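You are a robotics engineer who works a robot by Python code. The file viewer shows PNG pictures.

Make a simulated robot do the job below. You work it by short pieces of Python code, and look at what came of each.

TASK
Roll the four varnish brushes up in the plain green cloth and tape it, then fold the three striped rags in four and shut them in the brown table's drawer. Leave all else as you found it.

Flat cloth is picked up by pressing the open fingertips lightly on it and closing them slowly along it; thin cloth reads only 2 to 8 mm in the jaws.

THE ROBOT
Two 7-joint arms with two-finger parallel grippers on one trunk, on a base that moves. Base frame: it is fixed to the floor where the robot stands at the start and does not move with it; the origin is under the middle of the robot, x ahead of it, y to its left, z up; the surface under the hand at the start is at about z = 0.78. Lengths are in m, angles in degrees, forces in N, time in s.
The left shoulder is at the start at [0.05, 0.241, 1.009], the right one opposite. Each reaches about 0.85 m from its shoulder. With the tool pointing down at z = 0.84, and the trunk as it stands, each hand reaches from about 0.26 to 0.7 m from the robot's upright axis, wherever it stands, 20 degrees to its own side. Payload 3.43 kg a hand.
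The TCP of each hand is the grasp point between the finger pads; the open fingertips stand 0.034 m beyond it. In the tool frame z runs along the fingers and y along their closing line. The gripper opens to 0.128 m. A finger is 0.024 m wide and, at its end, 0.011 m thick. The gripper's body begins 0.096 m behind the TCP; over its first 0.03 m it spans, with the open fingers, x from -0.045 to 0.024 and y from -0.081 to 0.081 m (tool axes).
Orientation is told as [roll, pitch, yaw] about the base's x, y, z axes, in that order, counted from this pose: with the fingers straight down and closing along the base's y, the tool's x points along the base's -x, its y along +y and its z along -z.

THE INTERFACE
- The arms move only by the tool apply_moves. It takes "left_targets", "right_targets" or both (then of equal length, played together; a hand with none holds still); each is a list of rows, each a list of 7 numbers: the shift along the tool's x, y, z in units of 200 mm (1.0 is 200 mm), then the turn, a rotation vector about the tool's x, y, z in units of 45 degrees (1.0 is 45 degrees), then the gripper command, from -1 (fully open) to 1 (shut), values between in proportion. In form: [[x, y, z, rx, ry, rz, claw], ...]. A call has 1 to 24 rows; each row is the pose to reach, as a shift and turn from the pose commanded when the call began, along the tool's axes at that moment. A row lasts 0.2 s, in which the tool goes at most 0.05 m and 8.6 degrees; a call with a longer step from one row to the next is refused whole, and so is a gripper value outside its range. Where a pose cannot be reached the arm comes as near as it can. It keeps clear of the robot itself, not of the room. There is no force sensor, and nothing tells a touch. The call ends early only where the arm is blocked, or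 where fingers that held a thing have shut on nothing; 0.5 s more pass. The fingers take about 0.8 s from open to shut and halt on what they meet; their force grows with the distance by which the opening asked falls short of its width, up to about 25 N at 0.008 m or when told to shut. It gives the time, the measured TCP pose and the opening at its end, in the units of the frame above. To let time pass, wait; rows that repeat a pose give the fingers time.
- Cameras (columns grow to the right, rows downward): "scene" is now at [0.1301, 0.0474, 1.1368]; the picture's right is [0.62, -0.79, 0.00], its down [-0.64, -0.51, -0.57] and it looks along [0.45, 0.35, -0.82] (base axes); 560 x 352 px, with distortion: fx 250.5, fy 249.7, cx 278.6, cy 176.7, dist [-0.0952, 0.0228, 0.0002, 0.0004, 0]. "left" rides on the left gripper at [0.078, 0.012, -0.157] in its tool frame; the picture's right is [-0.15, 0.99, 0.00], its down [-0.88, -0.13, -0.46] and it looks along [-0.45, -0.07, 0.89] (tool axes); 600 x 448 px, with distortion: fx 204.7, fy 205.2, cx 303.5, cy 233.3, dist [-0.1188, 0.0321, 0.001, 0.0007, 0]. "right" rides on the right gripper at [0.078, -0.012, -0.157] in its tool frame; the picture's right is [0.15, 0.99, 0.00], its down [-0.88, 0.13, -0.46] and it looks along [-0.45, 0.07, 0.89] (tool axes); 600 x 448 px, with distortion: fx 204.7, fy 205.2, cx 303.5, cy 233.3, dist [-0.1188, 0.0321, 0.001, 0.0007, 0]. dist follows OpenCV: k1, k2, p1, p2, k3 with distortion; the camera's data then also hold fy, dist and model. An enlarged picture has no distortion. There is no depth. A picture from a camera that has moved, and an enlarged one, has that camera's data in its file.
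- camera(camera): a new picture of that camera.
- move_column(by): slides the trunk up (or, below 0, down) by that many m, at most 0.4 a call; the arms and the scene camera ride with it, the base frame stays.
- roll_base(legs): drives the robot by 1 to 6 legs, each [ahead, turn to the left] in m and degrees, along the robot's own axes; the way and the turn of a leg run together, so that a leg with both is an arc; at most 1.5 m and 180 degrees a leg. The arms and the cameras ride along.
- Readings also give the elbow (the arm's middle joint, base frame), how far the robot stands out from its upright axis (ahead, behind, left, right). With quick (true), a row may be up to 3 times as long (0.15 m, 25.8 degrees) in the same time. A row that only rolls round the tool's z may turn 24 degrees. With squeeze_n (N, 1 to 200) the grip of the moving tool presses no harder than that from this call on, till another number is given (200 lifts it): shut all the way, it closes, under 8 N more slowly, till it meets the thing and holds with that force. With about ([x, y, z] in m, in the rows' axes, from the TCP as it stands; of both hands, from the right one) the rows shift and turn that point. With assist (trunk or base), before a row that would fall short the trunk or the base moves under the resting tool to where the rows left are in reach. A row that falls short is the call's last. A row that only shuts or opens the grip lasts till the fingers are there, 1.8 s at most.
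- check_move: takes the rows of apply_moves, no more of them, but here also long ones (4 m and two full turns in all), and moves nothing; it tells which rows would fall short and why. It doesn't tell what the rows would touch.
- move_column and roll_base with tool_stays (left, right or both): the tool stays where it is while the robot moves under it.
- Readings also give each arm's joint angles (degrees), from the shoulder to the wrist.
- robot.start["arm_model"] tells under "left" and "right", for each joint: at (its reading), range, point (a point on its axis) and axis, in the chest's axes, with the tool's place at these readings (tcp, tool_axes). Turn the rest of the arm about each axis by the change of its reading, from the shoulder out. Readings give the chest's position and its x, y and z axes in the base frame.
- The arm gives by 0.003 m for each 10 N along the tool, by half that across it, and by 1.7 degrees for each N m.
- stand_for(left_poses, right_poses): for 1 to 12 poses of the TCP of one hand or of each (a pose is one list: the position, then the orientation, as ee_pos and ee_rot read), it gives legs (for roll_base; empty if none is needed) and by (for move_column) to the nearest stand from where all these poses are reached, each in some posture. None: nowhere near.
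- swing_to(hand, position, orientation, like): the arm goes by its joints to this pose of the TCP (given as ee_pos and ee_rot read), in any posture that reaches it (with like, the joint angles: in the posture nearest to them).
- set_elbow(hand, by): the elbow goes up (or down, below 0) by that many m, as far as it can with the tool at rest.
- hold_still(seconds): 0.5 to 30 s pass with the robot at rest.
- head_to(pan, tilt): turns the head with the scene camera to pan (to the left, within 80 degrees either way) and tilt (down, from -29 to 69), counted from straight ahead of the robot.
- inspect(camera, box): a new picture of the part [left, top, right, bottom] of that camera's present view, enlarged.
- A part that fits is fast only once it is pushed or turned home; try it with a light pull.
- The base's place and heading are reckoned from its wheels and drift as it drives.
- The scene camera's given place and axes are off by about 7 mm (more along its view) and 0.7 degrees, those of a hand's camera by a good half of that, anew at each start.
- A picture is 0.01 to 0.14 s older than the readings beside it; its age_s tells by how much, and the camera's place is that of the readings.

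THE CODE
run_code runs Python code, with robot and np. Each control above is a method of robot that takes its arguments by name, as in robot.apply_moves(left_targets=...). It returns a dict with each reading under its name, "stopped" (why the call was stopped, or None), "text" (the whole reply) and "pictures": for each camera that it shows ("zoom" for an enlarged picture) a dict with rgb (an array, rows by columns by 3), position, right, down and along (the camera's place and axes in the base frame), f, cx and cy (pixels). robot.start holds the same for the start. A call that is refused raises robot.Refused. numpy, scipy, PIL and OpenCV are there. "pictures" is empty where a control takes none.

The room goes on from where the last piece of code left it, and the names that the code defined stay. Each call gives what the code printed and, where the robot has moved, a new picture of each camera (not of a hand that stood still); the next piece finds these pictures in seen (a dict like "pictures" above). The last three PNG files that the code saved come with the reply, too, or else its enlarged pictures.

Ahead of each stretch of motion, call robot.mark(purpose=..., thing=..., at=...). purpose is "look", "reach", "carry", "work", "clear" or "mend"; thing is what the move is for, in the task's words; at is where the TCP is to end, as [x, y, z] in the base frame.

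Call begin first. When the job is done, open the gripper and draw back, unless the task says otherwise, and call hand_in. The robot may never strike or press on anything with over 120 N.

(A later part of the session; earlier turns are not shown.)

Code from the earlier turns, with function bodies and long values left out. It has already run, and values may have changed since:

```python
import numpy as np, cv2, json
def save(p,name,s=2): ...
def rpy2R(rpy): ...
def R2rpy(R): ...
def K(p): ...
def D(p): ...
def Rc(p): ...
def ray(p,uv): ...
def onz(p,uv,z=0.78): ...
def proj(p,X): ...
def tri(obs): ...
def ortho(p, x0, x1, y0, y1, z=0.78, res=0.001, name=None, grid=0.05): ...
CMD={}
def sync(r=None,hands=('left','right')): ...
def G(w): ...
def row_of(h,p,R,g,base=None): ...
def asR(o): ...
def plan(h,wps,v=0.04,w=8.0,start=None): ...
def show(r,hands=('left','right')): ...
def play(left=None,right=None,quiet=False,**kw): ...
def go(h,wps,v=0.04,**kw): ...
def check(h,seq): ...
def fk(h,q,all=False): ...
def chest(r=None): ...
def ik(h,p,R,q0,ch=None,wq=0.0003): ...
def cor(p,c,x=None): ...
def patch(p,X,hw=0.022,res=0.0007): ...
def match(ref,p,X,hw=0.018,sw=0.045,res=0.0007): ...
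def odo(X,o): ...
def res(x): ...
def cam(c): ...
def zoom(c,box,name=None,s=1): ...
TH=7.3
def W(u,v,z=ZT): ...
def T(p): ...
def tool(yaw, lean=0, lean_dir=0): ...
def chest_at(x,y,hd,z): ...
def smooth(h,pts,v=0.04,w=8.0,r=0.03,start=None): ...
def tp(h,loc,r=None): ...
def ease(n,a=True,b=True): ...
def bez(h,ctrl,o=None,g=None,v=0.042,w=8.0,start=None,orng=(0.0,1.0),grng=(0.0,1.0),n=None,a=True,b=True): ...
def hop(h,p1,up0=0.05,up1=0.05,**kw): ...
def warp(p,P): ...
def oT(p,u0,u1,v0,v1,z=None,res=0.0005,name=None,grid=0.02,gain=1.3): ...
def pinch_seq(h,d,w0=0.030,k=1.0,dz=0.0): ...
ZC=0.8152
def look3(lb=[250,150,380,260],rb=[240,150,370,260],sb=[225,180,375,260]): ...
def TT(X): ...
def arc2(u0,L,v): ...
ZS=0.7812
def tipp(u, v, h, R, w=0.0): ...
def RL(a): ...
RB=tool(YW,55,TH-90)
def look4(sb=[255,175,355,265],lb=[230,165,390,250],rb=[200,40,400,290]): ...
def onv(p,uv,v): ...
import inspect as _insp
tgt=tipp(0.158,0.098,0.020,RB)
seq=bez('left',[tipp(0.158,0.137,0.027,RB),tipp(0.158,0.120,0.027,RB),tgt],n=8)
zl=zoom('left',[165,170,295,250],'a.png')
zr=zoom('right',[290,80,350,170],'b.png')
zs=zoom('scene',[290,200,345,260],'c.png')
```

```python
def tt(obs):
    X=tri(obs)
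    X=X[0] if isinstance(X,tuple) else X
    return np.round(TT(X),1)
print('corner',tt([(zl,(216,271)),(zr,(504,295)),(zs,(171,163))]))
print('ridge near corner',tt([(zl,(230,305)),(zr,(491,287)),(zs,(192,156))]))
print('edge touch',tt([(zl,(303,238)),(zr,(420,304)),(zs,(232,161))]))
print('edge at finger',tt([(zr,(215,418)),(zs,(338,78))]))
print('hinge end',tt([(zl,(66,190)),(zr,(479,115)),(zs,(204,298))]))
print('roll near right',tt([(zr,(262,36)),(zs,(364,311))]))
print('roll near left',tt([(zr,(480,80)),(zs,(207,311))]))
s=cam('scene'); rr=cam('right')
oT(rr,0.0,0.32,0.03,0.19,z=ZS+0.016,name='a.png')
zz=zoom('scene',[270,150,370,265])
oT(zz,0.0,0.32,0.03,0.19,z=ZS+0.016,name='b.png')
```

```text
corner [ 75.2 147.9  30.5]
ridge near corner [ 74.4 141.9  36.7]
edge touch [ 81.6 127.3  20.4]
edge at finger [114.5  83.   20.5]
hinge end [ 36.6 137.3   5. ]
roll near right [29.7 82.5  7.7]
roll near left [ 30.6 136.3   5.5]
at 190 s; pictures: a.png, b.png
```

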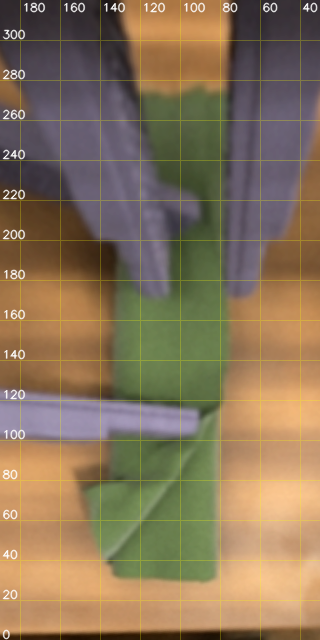

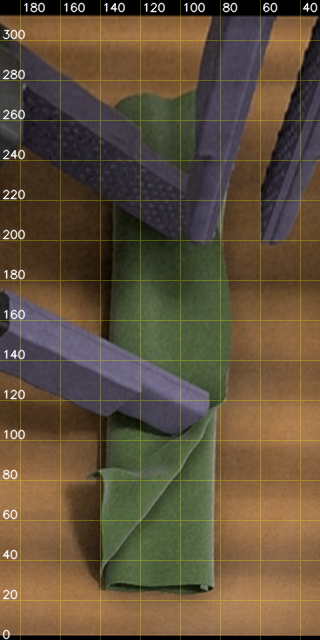

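```python
P=lambda u,v,h: tipp(u,v,h,RB)
tgt=P(0.103,0.090,0.0195)
robot.mark(purpose='work',thing='green cloth',at=[float(x) for x in tgt])
s1=bez('left',[P(0.158,0.120,0.036),P(0.160,0.190,0.030),P(0.114,0.195,0.002),P(0.1145,0.160,0.004)],n=8,b=False)
s2=bez('left',[P(0.1145,0.143,0.005),P(0.112,0.148,0.026),P(0.106,0.120,0.022),tgt],n=8,a=False,start=list(s1[-1]))
seq=s1+s2
for s_ in seq:
    tip=s_[0]+0.034*RB[:,2]; print(np.round(TT(tip)-[0,0,9.8],1))
```

```text
[158.  105.2  22.5]
[157.7 115.   25.2]
[156.7 127.3  26.6]
[154.3 141.6  26.4]
[149.5 157.3  23.8]
[140.2 172.5  18. ]
[124.  178.5   7.7]
[114.5 160.    2.8]
[113.5 147.9   9. ]
[111.  137.8  16.3]
[108.5 127.1  19.4]
[106.7 117.2  20. ]
[105.3 108.5  19.7]
[104.3 101.   19.2]
[103.5  94.9  18.7]
[103.   90.   18.3]
at 190 s; pictures: none, as the robot has not moved
```

```python
tgt=P(0.103,0.090,0.0205)
s2=bez('left',[P(0.1145,0.143,0.005),P(0.112,0.150,0.029),P(0.106,0.120,0.0235),tgt],n=8,a=False,start=list(s1[-1]))
r=play(left=s1+s2)
look4()
```

```text
t=193.9 stopped=None
 left pos [0.5261, -0.0253, 0.8289] rot [-0.4, -54.8, -82.4] open 0.0860 joints [63.5, 33.6, -88.2, 102.4, 96.3, -33.1, -38.0] elbow [0.351, 0.421, 1.013]
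at 194 s; pictures: scene, left, a.png, b.png, c.png
```

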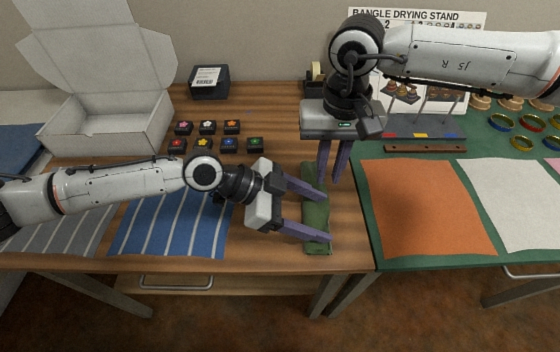

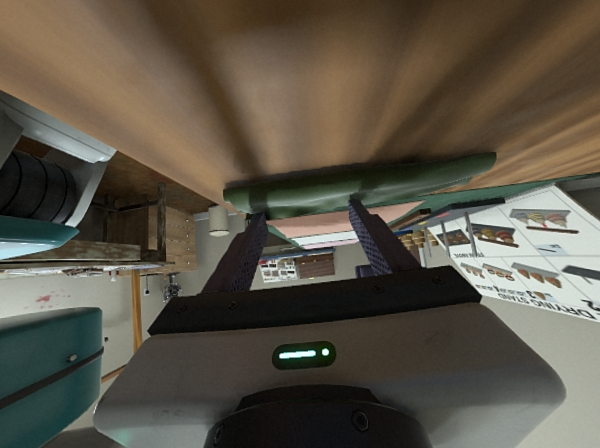

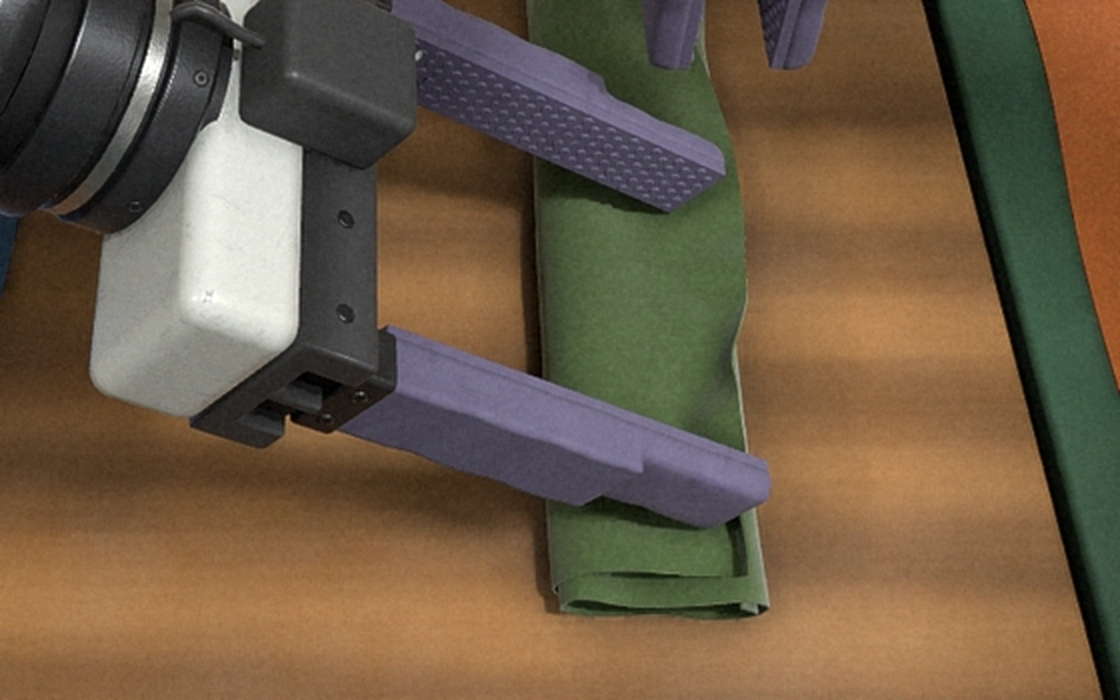

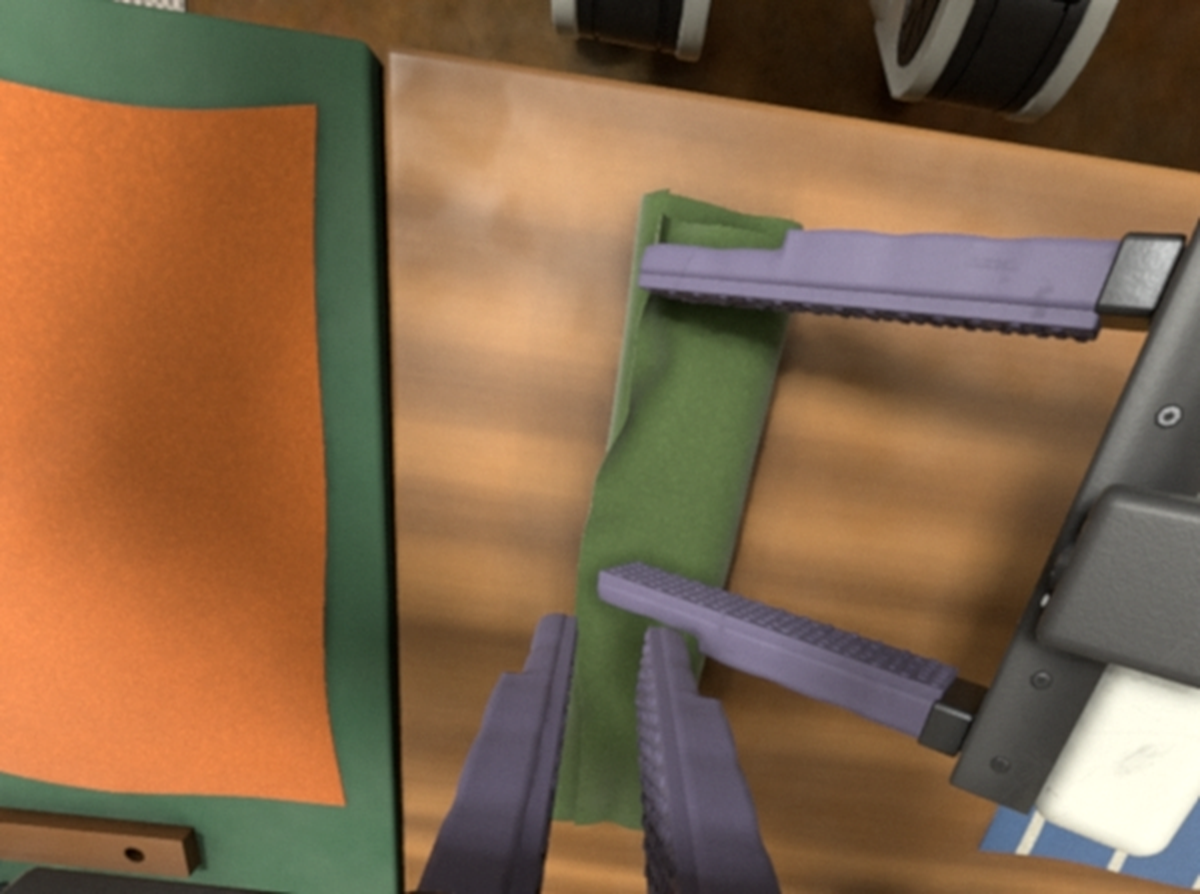

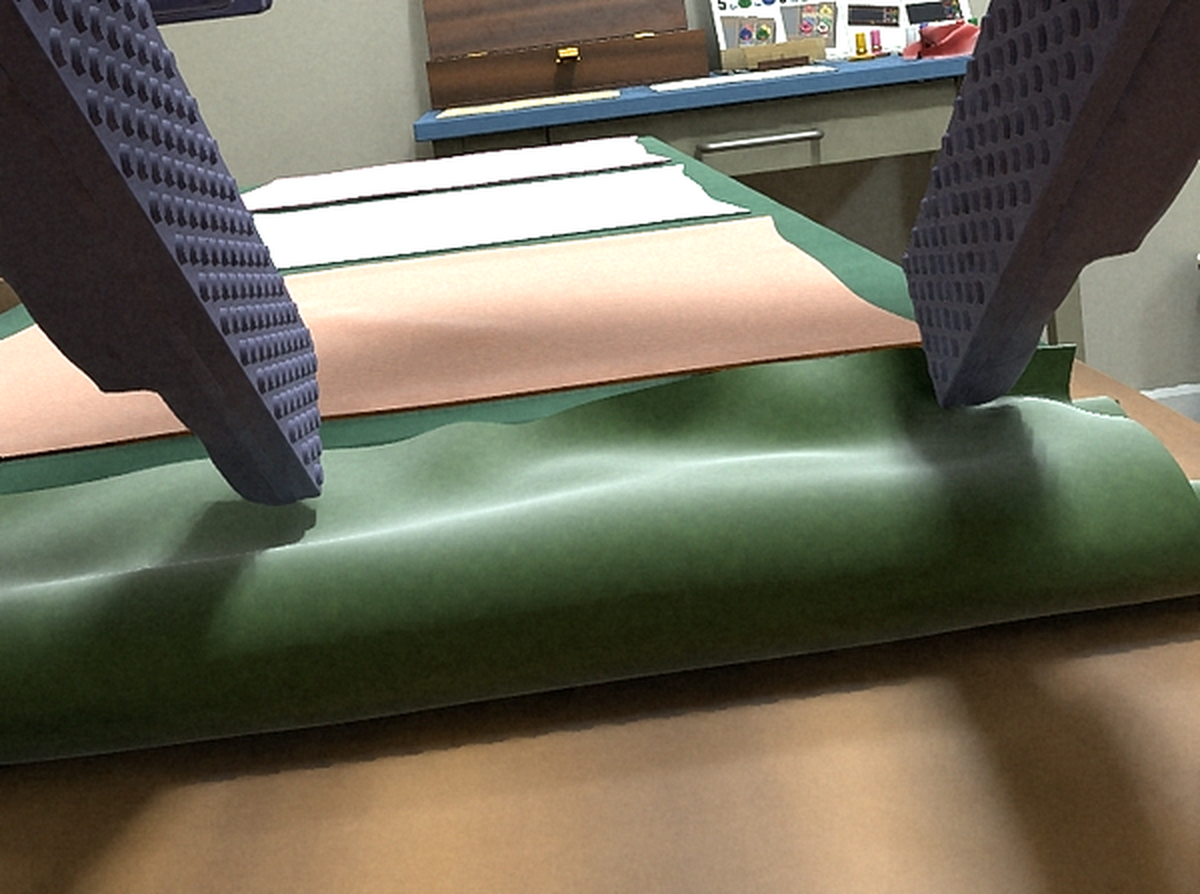

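```python
tip0=np.array([0.936,-0.025,0.908]); root0=np.array([0.986,-0.02,0.846])
d0=(tip0-root0)/np.linalg.norm(tip0-root0)
RT=tool(-90+3,40,3)
print(np.round(RT,3), d0)
pre=tip0+d0*(0.034+0.035)
fin=tip0+d0*(0.034-0.018)
sR=bez('right',[CMD['right'][0]+np.array([0.05,0,0.07]),pre+np.array([-0.10,0,0.03]),pre],o=RT,g=G(0.024))
print(len(sR)); 
sR2=plan('right',[dict(p=fin)],start=list(sR[-1]))
print(check('right',sR+sR2))
```

```text
[[-0.052  0.765  0.642]
 [ 0.999  0.04   0.034]
 [-0.     0.643 -0.766]] [-0.6265 -0.0627  0.7769]
16
CHECK right right hand would fall short: row 18 (row 18: the arm is stretched; short by 0.012 m and 0.0 degrees; no clear posture reaches the last pose from here; it does with the base 0.1 m ahead and 0.0 to the left; it does with the tool turned by [17.0, -20.0, 14.0] degrees about the base axes; with assist the robot looks for a place from which the rows are in reach)
{'stopped': None, 'text': 'right hand would fall short: row 18 (row 18: the arm is stretched; short by 0.012 m and 0.0 degrees; no clear posture reaches the last pose from here; it does with the base 0.1 m ahead and 0.0 to the left; it does with the tool turned by [17.0, -20.0, 14.0] degrees about the base axes; with assist the robot looks for a place from which the rows are in reach)', 'right hand would fall short': 'row 18 (row 18: the arm is stretched; short by 0.012 m and 0.0 degrees; no clear posture reaches the last pose from here; it does with the base 0.1 m ahead and 0.0 to the left; it does with the tool turned by [17.0, -20.0, 14.0] degrees about the base axes; with assist the robot looks for a place from which the rows are in reach)', 'pictures': {}}
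at 194 s; pictures: scene
```

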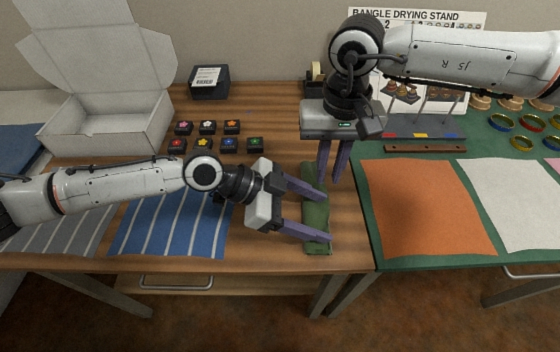

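```python
for lean in (44,47,50):
    RT=tool(-90+3,lean,3); z=RT[:,2]
    ft=tip0-d0*0.018
    fin=ft-0.034*z; pre=fin-0.053*z
    sR=bez('right',[CMD['right'][0]+np.array([0.05,0,0.07]),pre+np.array([-0.10,0,0.03]),pre],o=RT,g=G(0.024))
    sR2=plan('right',[dict(p=fin),dict(p=fin+0.006*z)],start=list(sR[-1]))
    print(lean,len(sR)+len(sR2)); check('right',sR+sR2)
```

```text
44 20
CHECK right every row is in reach
47 20
CHECK right every row is in reach
50 20
CHECK right every row is in reach
at 194 s; pictures: scene
```

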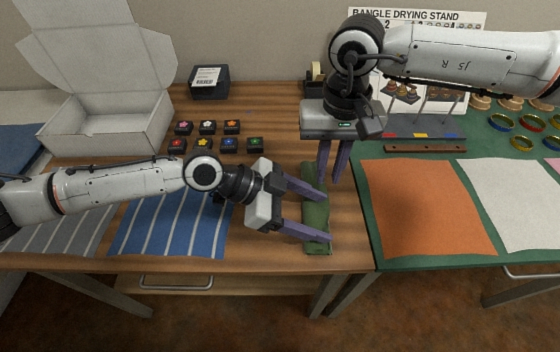

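```python
RT=tool(-90+3,45,3); z=RT[:,2]
ft=tip0-d0*0.018; fin=ft-0.034*z; pre=fin-0.055*z
sR=bez('right',[CMD['right'][0]+np.array([0.05,-0.01,0.08]),pre+np.array([-0.10,0,0.03]),pre],o=RT,g=G(0.024),n=19)
RV=tool(TH)
hov=W(0.153,0.165,ZC+0.075)
a1=bez('left',[P(0.103,0.070,0.0190)],n=3,b=False)
a2=bez('left',[P(0.103,0.060,0.022),P(0.12,0.08,0.075),hov],o=RV,g=G(0.0),n=16,a=False,start=list(a1[-1]),orng=(0.12,1.0),grng=(0.3,1.0))
sL=a1+a2
for s_ in sL[:9]:
    tip=s_[0]+0.034*s_[1][:,2]; print(np.round(TT(tip),1), np.round(R2rpy(s_[1]),0))
check('left',sL)
```

```text
[103.   85.8  28.8] [  0. -55. -83.]
[103.   79.1  28.3] [  0. -55. -83.]
[103.   70.   27.6] [  0. -55. -83.]
[105.   67.7  34.6] [  0. -55. -83.]
[108.5  69.9  41.3] [ -2. -54. -79.]
[113.2  74.3  46.2] [ -6. -50. -69.]
[117.6  79.4  50.4] [ -9. -46. -61.]
[121.8  85.   54.1] [-11. -42. -54.]
[125.6  90.9  57.4] [-13. -38. -47.]
CHECK left every row is in reach
at 194 s; pictures: scene
```

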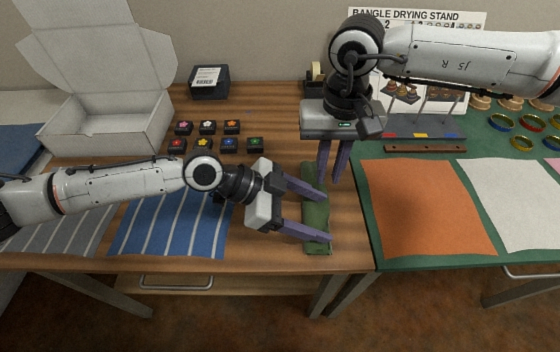

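```python
robot.mark(purpose='reach',thing='tape',at=[float(x) for x in fin])
r=play(left=sL,right=sR)
zr=zoom('right',[230,170,380,290],'a.png',2)
zs=zoom('scene',[285,40,365,110],'b.png',2)
zl=zoom('left',[200,120,400,330],'c.png',2)
```

```text
t=199.3 stopped=None
 left pos [0.5701, 0.0279, 0.8892] rot [0.4, -0.2, 7.1] open 0.0000 joints [88.6, 7.3, -89.4, 82.0, 88.3, -90.6, 74.6] elbow [0.436, 0.296, 1.124]
 right pos [0.8842, -0.0273, 0.957] rot [45.0, -0.1, -87.1] open 0.0225 joints [92.7, 11.4, -98.0, 52.5, -120.1, 56.5, -32.4] elbow [0.502, -0.244, 1.144]
at 199 s; pictures: scene, right, left, a.png, b.png, c.png
```

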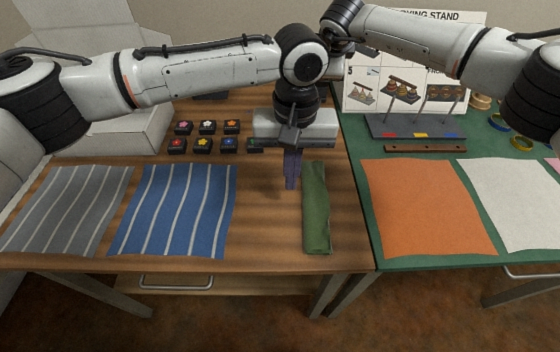

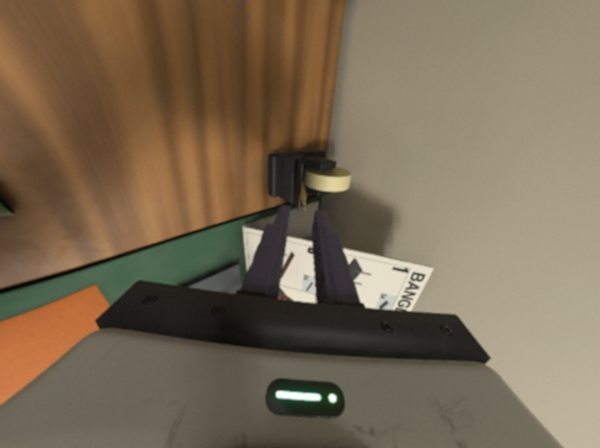

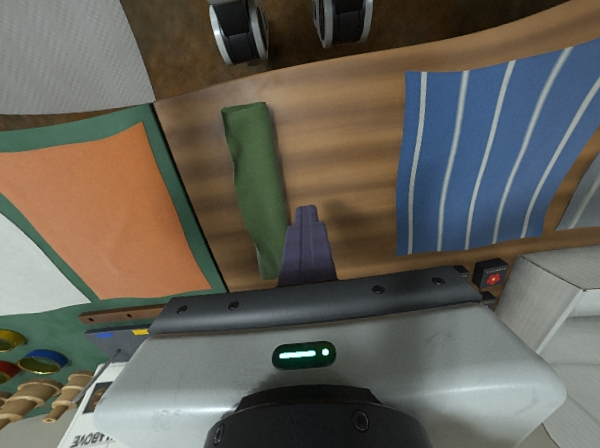

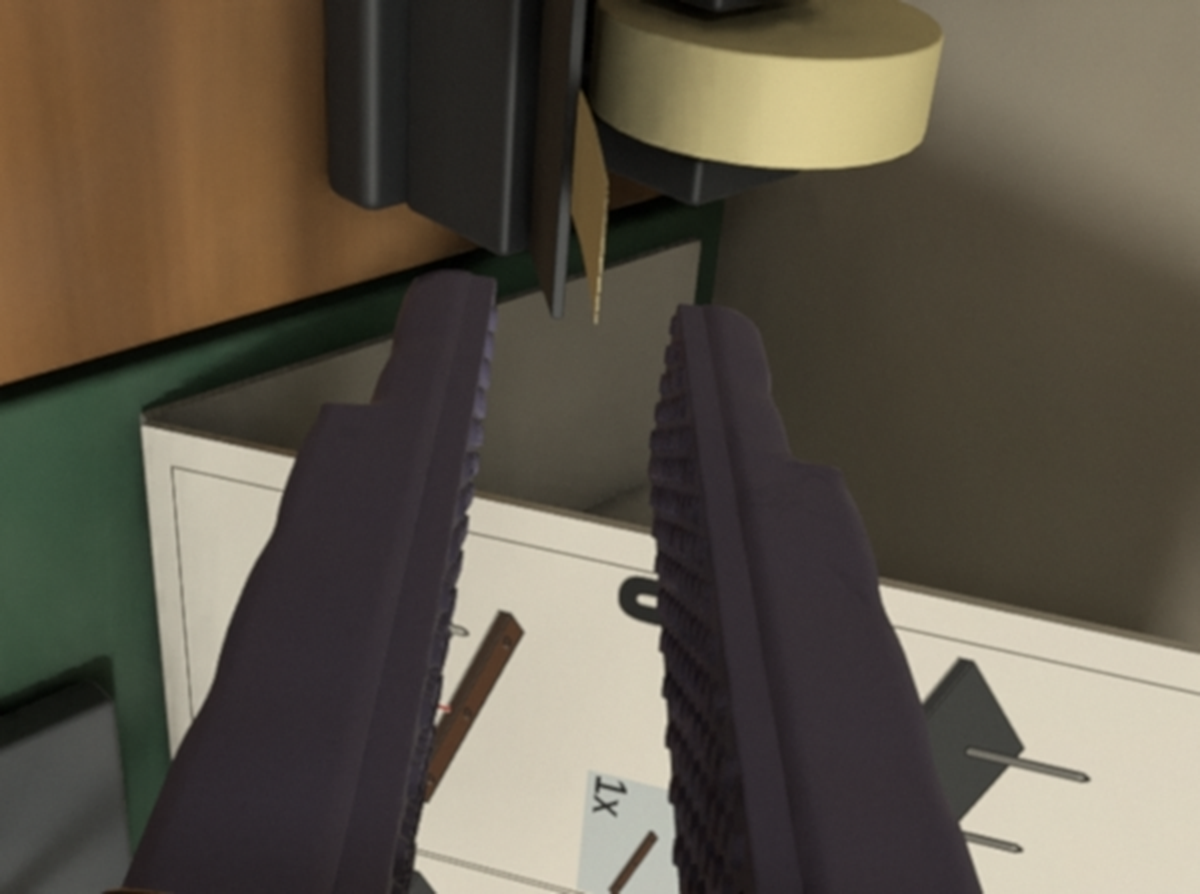

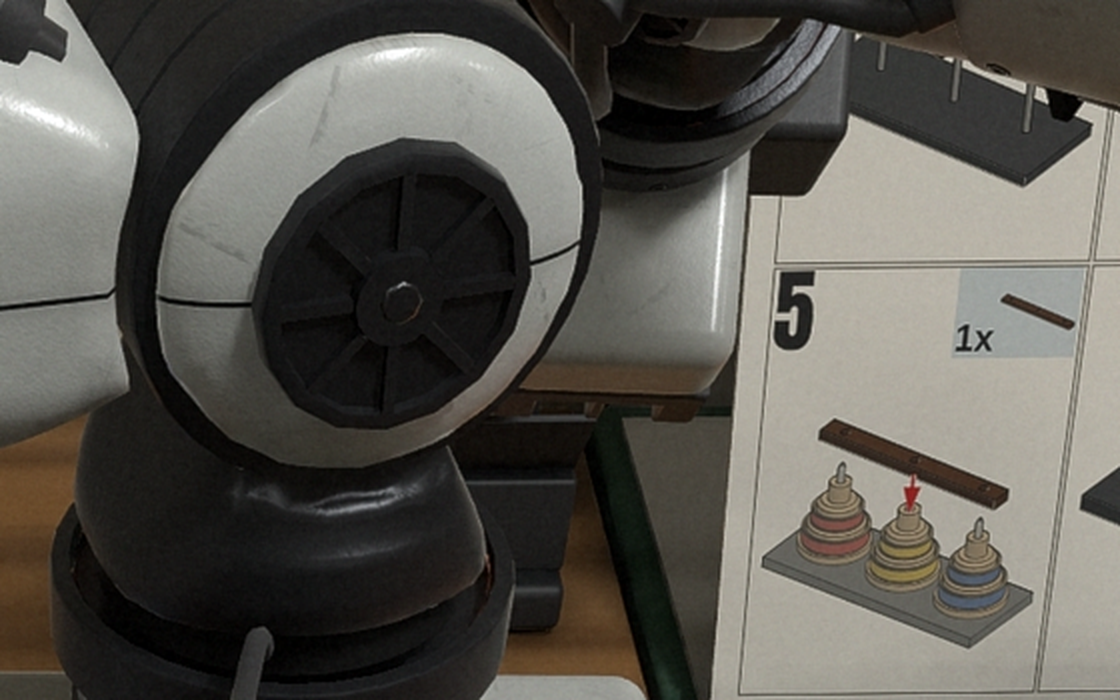

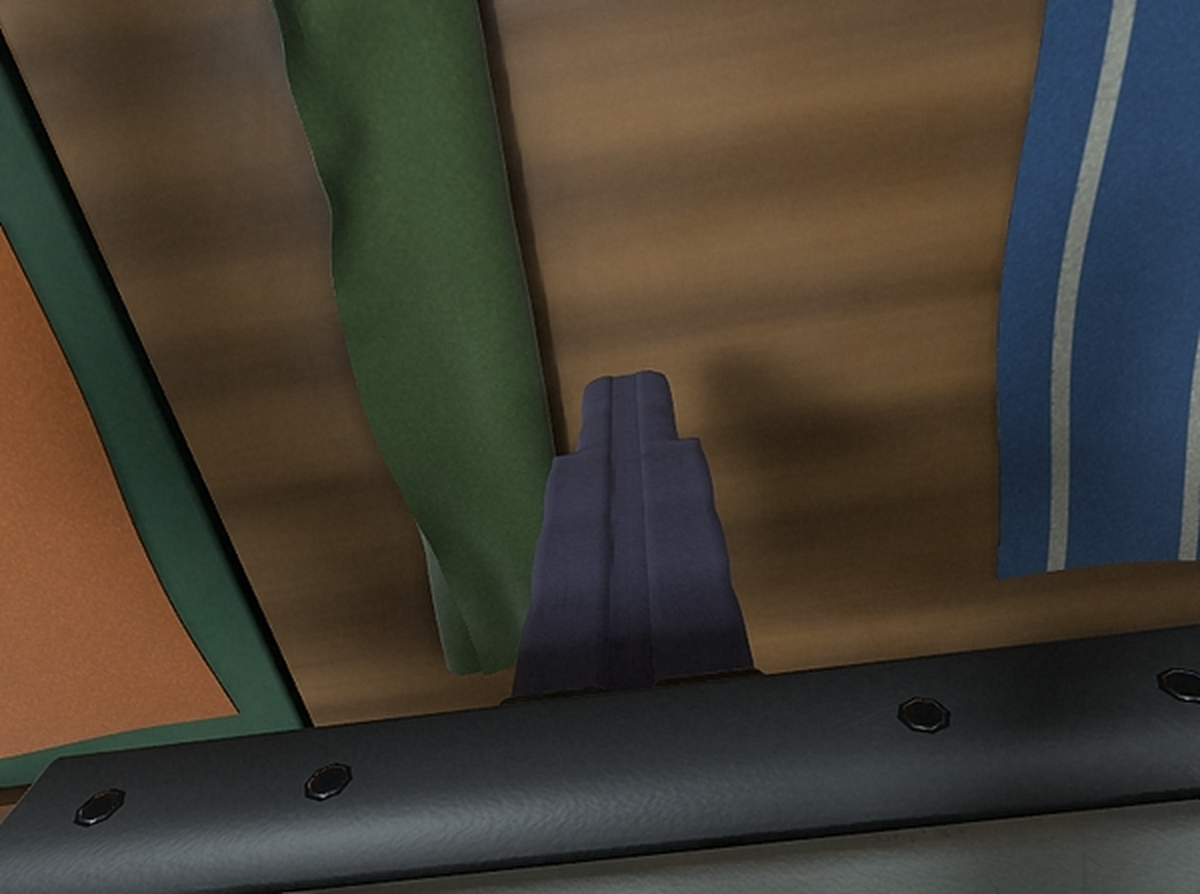

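```python
pR,RR,_=CMD['right']
def raydir(p,uv):
    d=ray(p,uv)
    return d[1] if isinstance(d,tuple) else d
C=np.array(zr['position'])
print('cam in tool',RR.T@(C-pR))
def intool(p,uv,zt):
    d=RR.T@raydir(p,uv); c=RR.T@(np.array(p['position'])-pR)
    return c+d*(zt-c[2])/d[2]
print('tip0 in tool',RR.T@(tip0-pR),'root0',RR.T@(root0-pR))
for zt in (0.06,0.071,0.08):
    print(zt,np.round(intool(zr,(304,89),zt)*1e3,1),np.round(intool(zr,(298.5,161),zt)*1e3,1))
for zt in (0.14,0.15,0.16):
    print('root',zt,np.round(intool(zr,(291,46),zt)*1e3,1))
for zt in (0.11,0.12,0.13):
    print('ramp top far corner',zt,np.round(intool(zr,(279,158),zt)*1e3,1))
print('finger corners',np.round(intool(zr,(248,139),0.034)*1e3,1),np.round(intool(zr,(340,153),0.034)*1e3,1))
z2=zoom('right',[285,165,325,225],'a.png',2)
```

```text
cam in tool [ 0.0798 -0.0096 -0.1542]
tip0 in tool [-0.0005  0.0019  0.0711] root0 [ 0.0018 -0.0065  0.1504]
0.06 [19.6  0.9 60. ] [-3.   2.5 60. ]
0.071 [16.5  1.5 71. ] [-7.2  3.2 71. ]
0.08 [14.   1.9 80. ] [-10.7   3.7  80. ]
root 0.14 [ 13.4  -2.7 140. ]
root 0.15 [ 11.2  -2.4 150. ]
root 0.16 [  8.9  -2.2 160. ]
ramp top far corner 0.11 [-22.1  -2.1 110. ]
ramp top far corner 0.12 [-26.   -1.8 120. ]
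ramp top far corner 0.13 [-29.8  -1.5 130. ]
finger corners [ 11.4 -13.1  34. ] [10.9 11.8 34. ]
at 199 s; pictures: a.png
```

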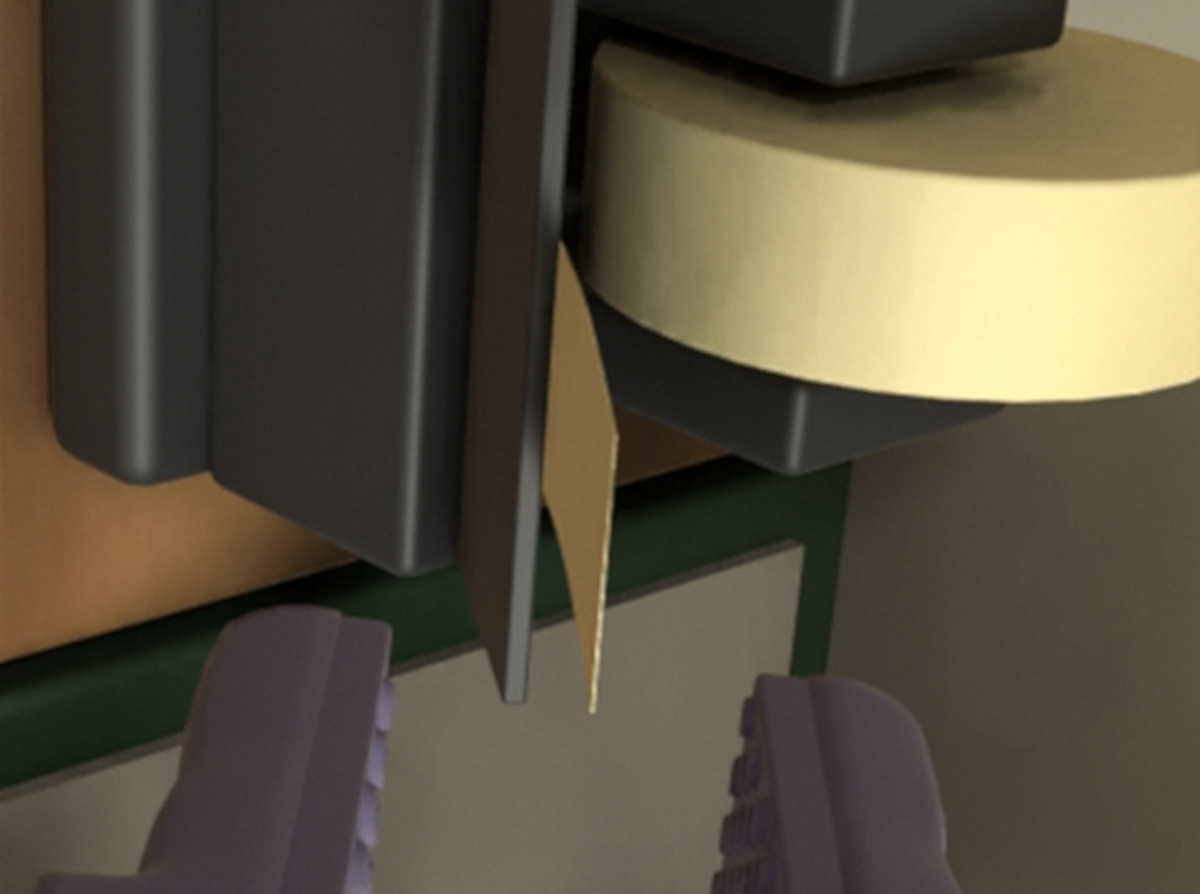

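```python
tipw=pR+RR@np.array([0.0046,0.0027,0.071])
print(tipw)
RT=tool(-90,45,0); z=RT[:,2]
fin=tipw+z*(0.018-0.034)
robot.mark(purpose='reach',thing='tape',at=[float(x) for x in fin])
seq=bez('right',[fin-0.03*z,fin],o=RT,g=G(0.016),n=5,orng=(0,0.6))
r=play(right=seq)
z2=zoom('right',[280,175,330,240],'a.png',2)
```

```text
[ 0.9362 -0.0198  0.9087]
t=201.1 stopped=None
 right pos [0.9248, -0.02, 0.9197] rot [44.8, 0.0, -90.1] open 0.0177 joints [86.2, -7.4, -94.4, 13.6, -114.1, 47.6, -50.1] elbow [0.486, -0.144, 1.11]
at 201 s; pictures: scene, right, a.png
```

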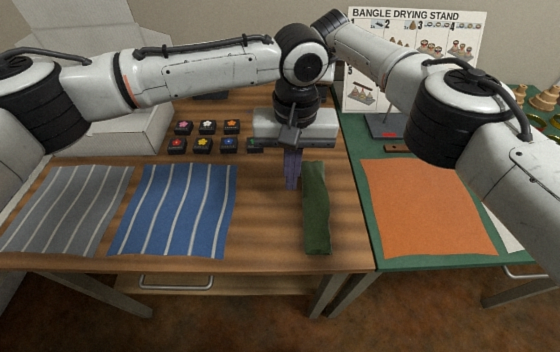

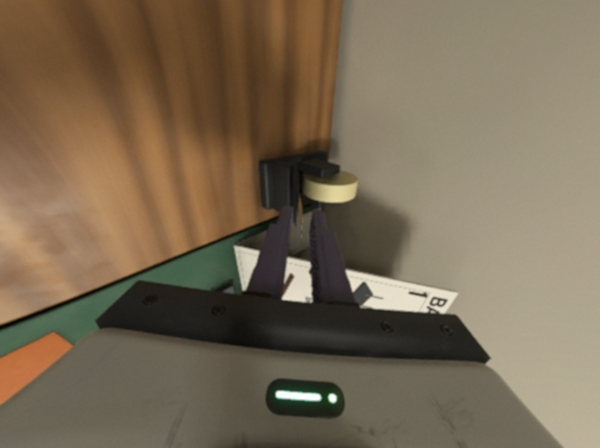

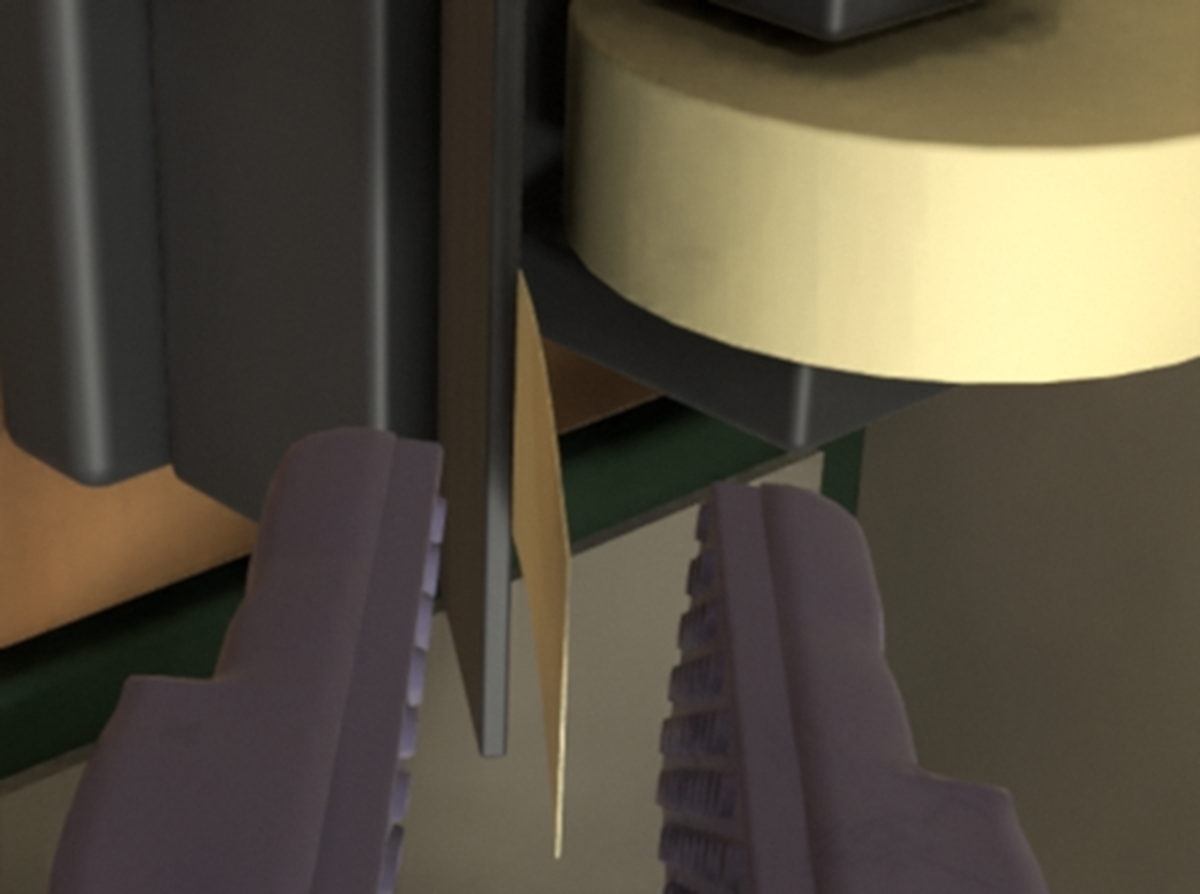

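```python
pR,RR,_=CMD['right']
def t3(obs):
    X=tri(obs); return X[0] if isinstance(X,tuple) else X
for a,b in [((304,89),(285,277)),((298.5,161),(279,429)),((291,46),(260.5,134)),((279,158),(247,377))]:
    X=t3([(zr,a),(z2,b)]); print(np.round(X,4),np.round(RR.T@(X-pR)*1e3,1))
for zt in (0.010,0.016,0.022,0.028):
    print(zt,np.round(intool(z2,(285,277),zt)*1e3,1),np.round(intool(z2,(279,429),zt)*1e3,1))
```

```text
[ 0.9341 -0.0078  0.9085] [12.1 -1.6 14.6]
[ 0.9391 -0.0325  0.9072] [-12.7   1.   19.1]
[ 0.9718 -0.0064  0.8642] [13.5 -6.3 72.6]
[ 0.9721 -0.0501  0.8682] [-30.2  -3.2  70. ]
0.01 [13.9 -1.8 10. ] [-7.8  0.4 10. ]
0.016 [11.5 -1.5 16. ] [-11.    0.8  16. ]
0.022 [ 9.1 -1.2 22. ] [-14.2   1.1  22. ]
0.028 [ 6.7 -1.  28. ] [-17.4   1.5  28. ]
at 201 s; pictures: none, as the robot has not moved
```

```python
up=fin+np.array([-0.012,0,0.030])
robot.mark(purpose='carry',thing='tape',at=[float(x) for x in up])
r=play(right=[(fin,RT,1.0)])
seq=bez('right',[up],n=6)
r=play(right=seq)
z3=zoom('right',[265,135,365,235],'a.png',2)
```

```text
t=201.9 stopped=None
 right pos [0.9249, -0.0199, 0.9198] rot [44.8, 0.0, -90.1] open 0.0016 joints [86.2, -7.4, -94.4, 13.6, -114.1, 47.5, -50.1] elbow [0.486, -0.144, 1.11]
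t=203.6 stopped=None
 right pos [0.9133, -0.0198, 0.9504] rot [44.9, -0.1, -90.1] open 0.0016 joints [90.4, 0.8, -96.5, 31.4, -116.8, 53.5, -40.5] elbow [0.497, -0.187, 1.132]
at 204 s; pictures: scene, right, a.png
```

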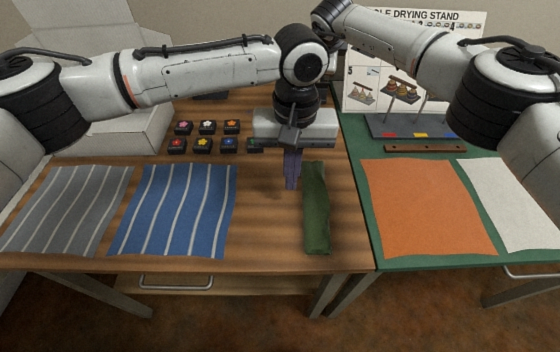

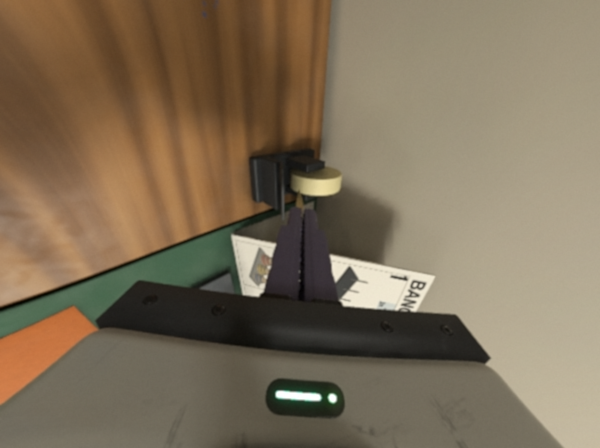

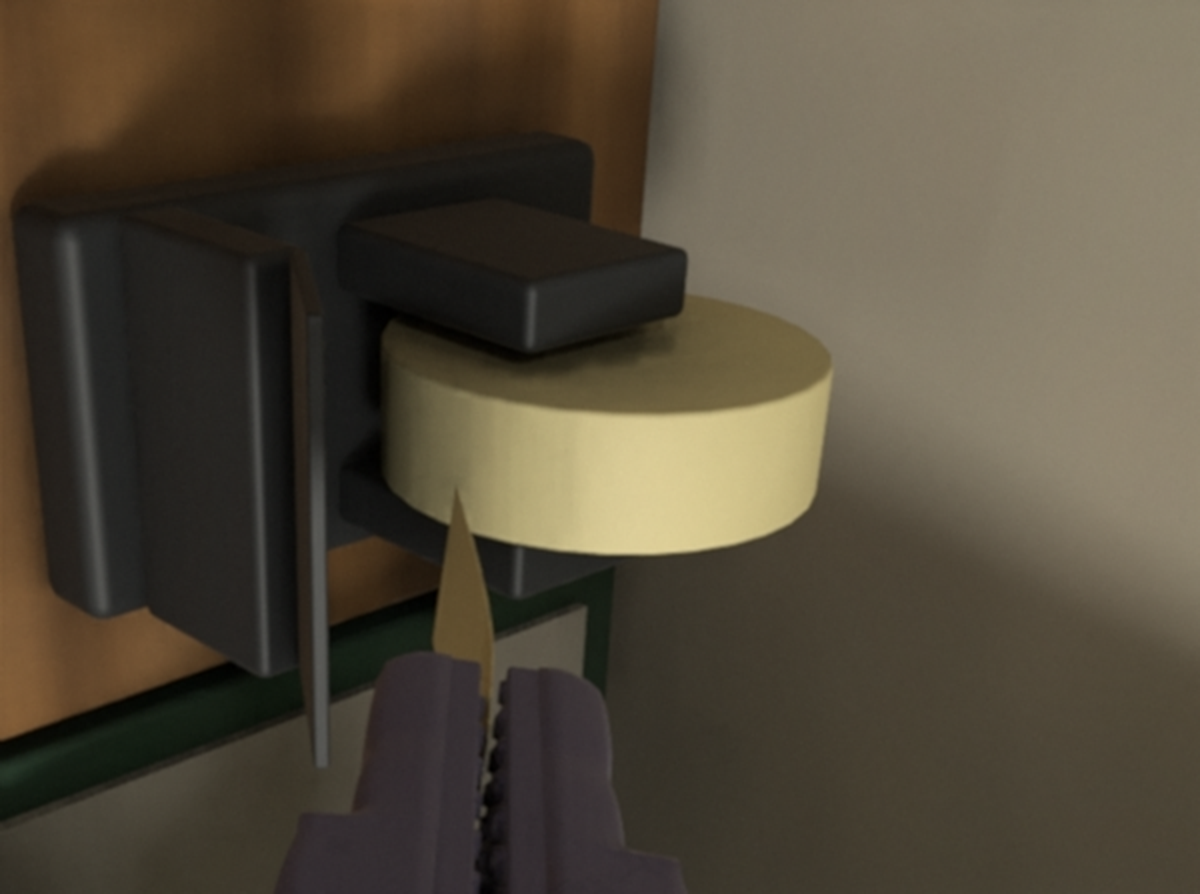

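```python
pR,RR,_=CMD['right']
for zt in (0.08,0.085,0.09,0.095,0.10):
    print(zt,np.round(intool(z3,(228.5,244),zt)*1e3,1),np.round(intool(z3,(217,321),zt)*1e3,1))
zs=zoom('scene',[280,150,360,265],'a.png',2)
zl=zoom('left',[200,95,320,290],'b.png',2)
oT(zl,0.0,0.32,0.03,0.19,z=ZS+0.015,name='c.png',res=0.0004)
```

```text
0.08 [18.6 -6.9 80. ] [-3.3 -7.3 80. ]
0.085 [17.3 -6.8 85. ] [-5.1 -7.3 85. ]
0.09 [16.  -6.8 90. ] [-6.9 -7.2 90. ]
0.095 [14.7 -6.8 95. ] [-8.7 -7.2 95. ]
0.1 [ 13.4  -6.7 100. ] [-10.5  -7.2 100. ]
at 204 s; pictures: a.png, b.png, c.png
```

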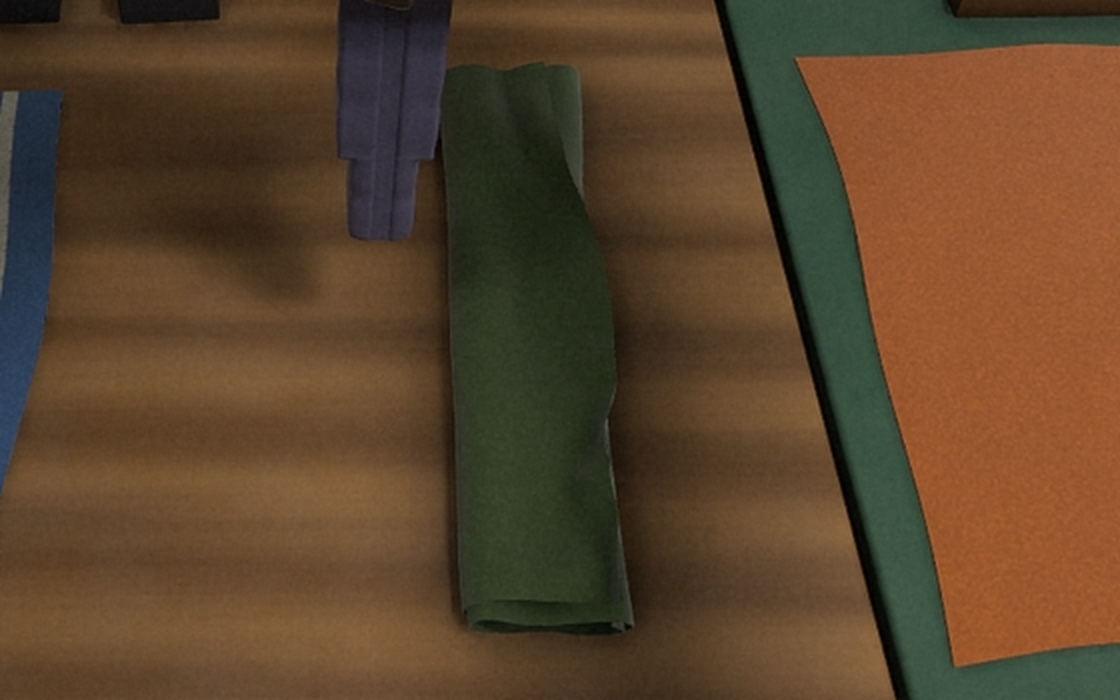

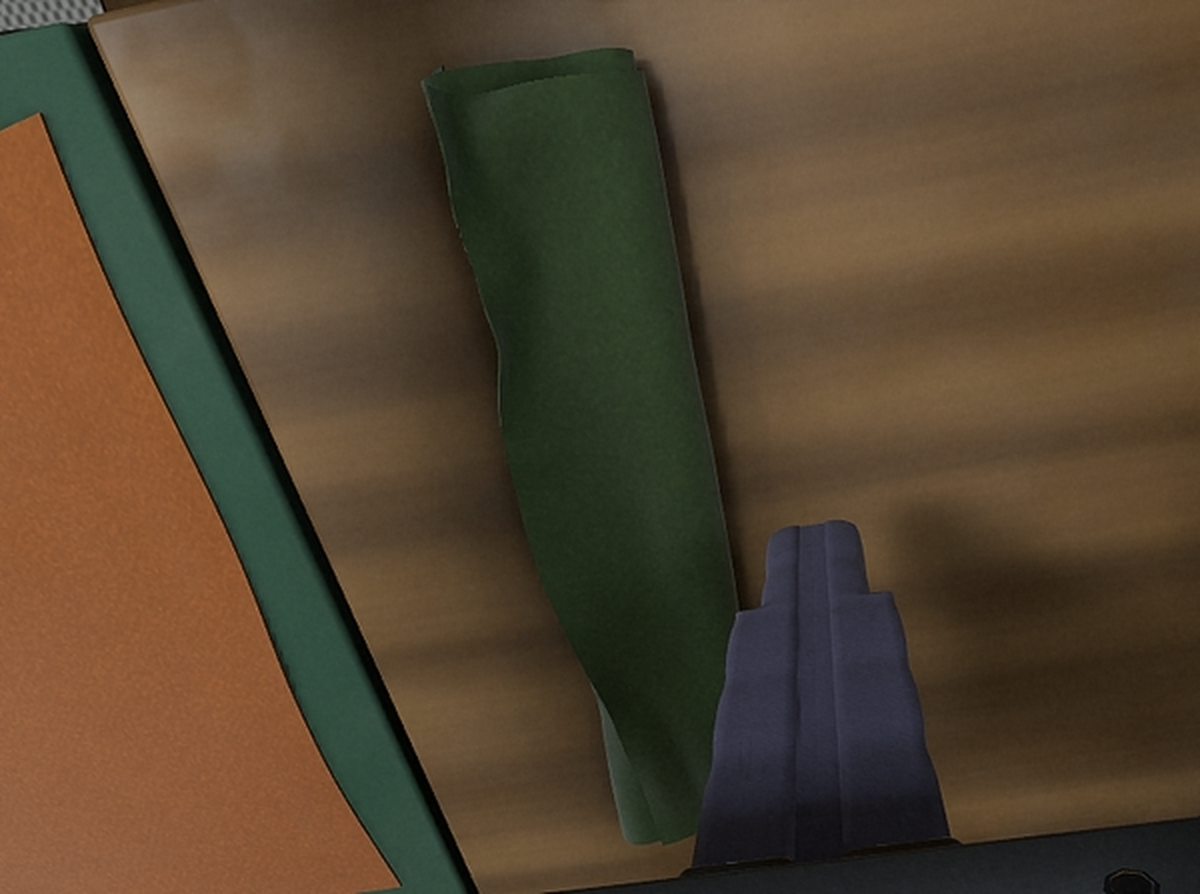

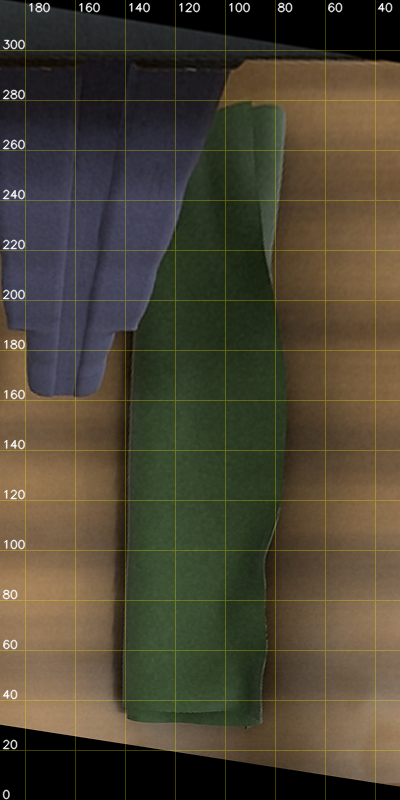

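```python
RQ=tool(TH,55,TH+90)
print(np.round(RQ,3))
def striptcp(u,v,h,R,off=np.array([0.001,-0.008,0.099])):
    return W(u,v,ZS+h)-R@off
p1=striptcp(0.153,0.108,0.040,RQ)
print(TT(p1))
robot.mark(purpose='carry',thing='tape',at=[float(x) for x in striptcp(0.153,0.110,0.017,RQ)])
seq=bez('right',[pR+np.array([-0.06,-0.01,0.04]),p1+np.array([0.03,-0.04,0.08]),p1],o=RQ,orng=(0.05,0.85))
print(len(seq)); c=check('right',seq)
```

```text
[[-0.992 -0.073 -0.104]
 [-0.127  0.569  0.813]
 [-0.     0.819 -0.574]]
[154.   31.5 103.3]
20
CHECK right every row is in reach
at 204 s; pictures: scene
```

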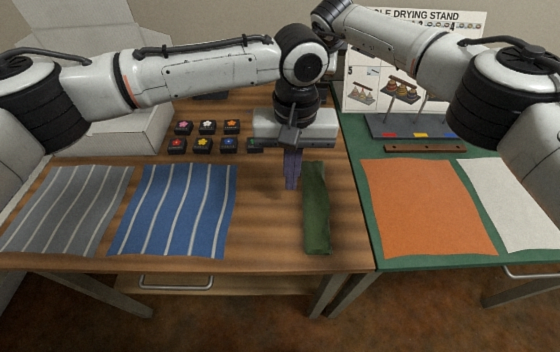

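```python
r=play(right=seq)
zs=zoom('scene',[280,160,380,235],'a.png',2)
zl=zoom('left',[195,150,315,250],'b.png',2)
zr=zoom('right',[250,150,350,240],'c.png',2)
```

```text
t=208.1 stopped=None
 right pos [0.5896, -0.1037, 0.885] rot [54.9, 0.1, 7.2] open 0.0016 joints [66.6, 60.3, -79.1, 95.3, -48.9, 56.9, -165.8] elbow [0.381, -0.479, 1.069]
at 208 s; pictures: scene, right, a.png, b.png, c.png
```

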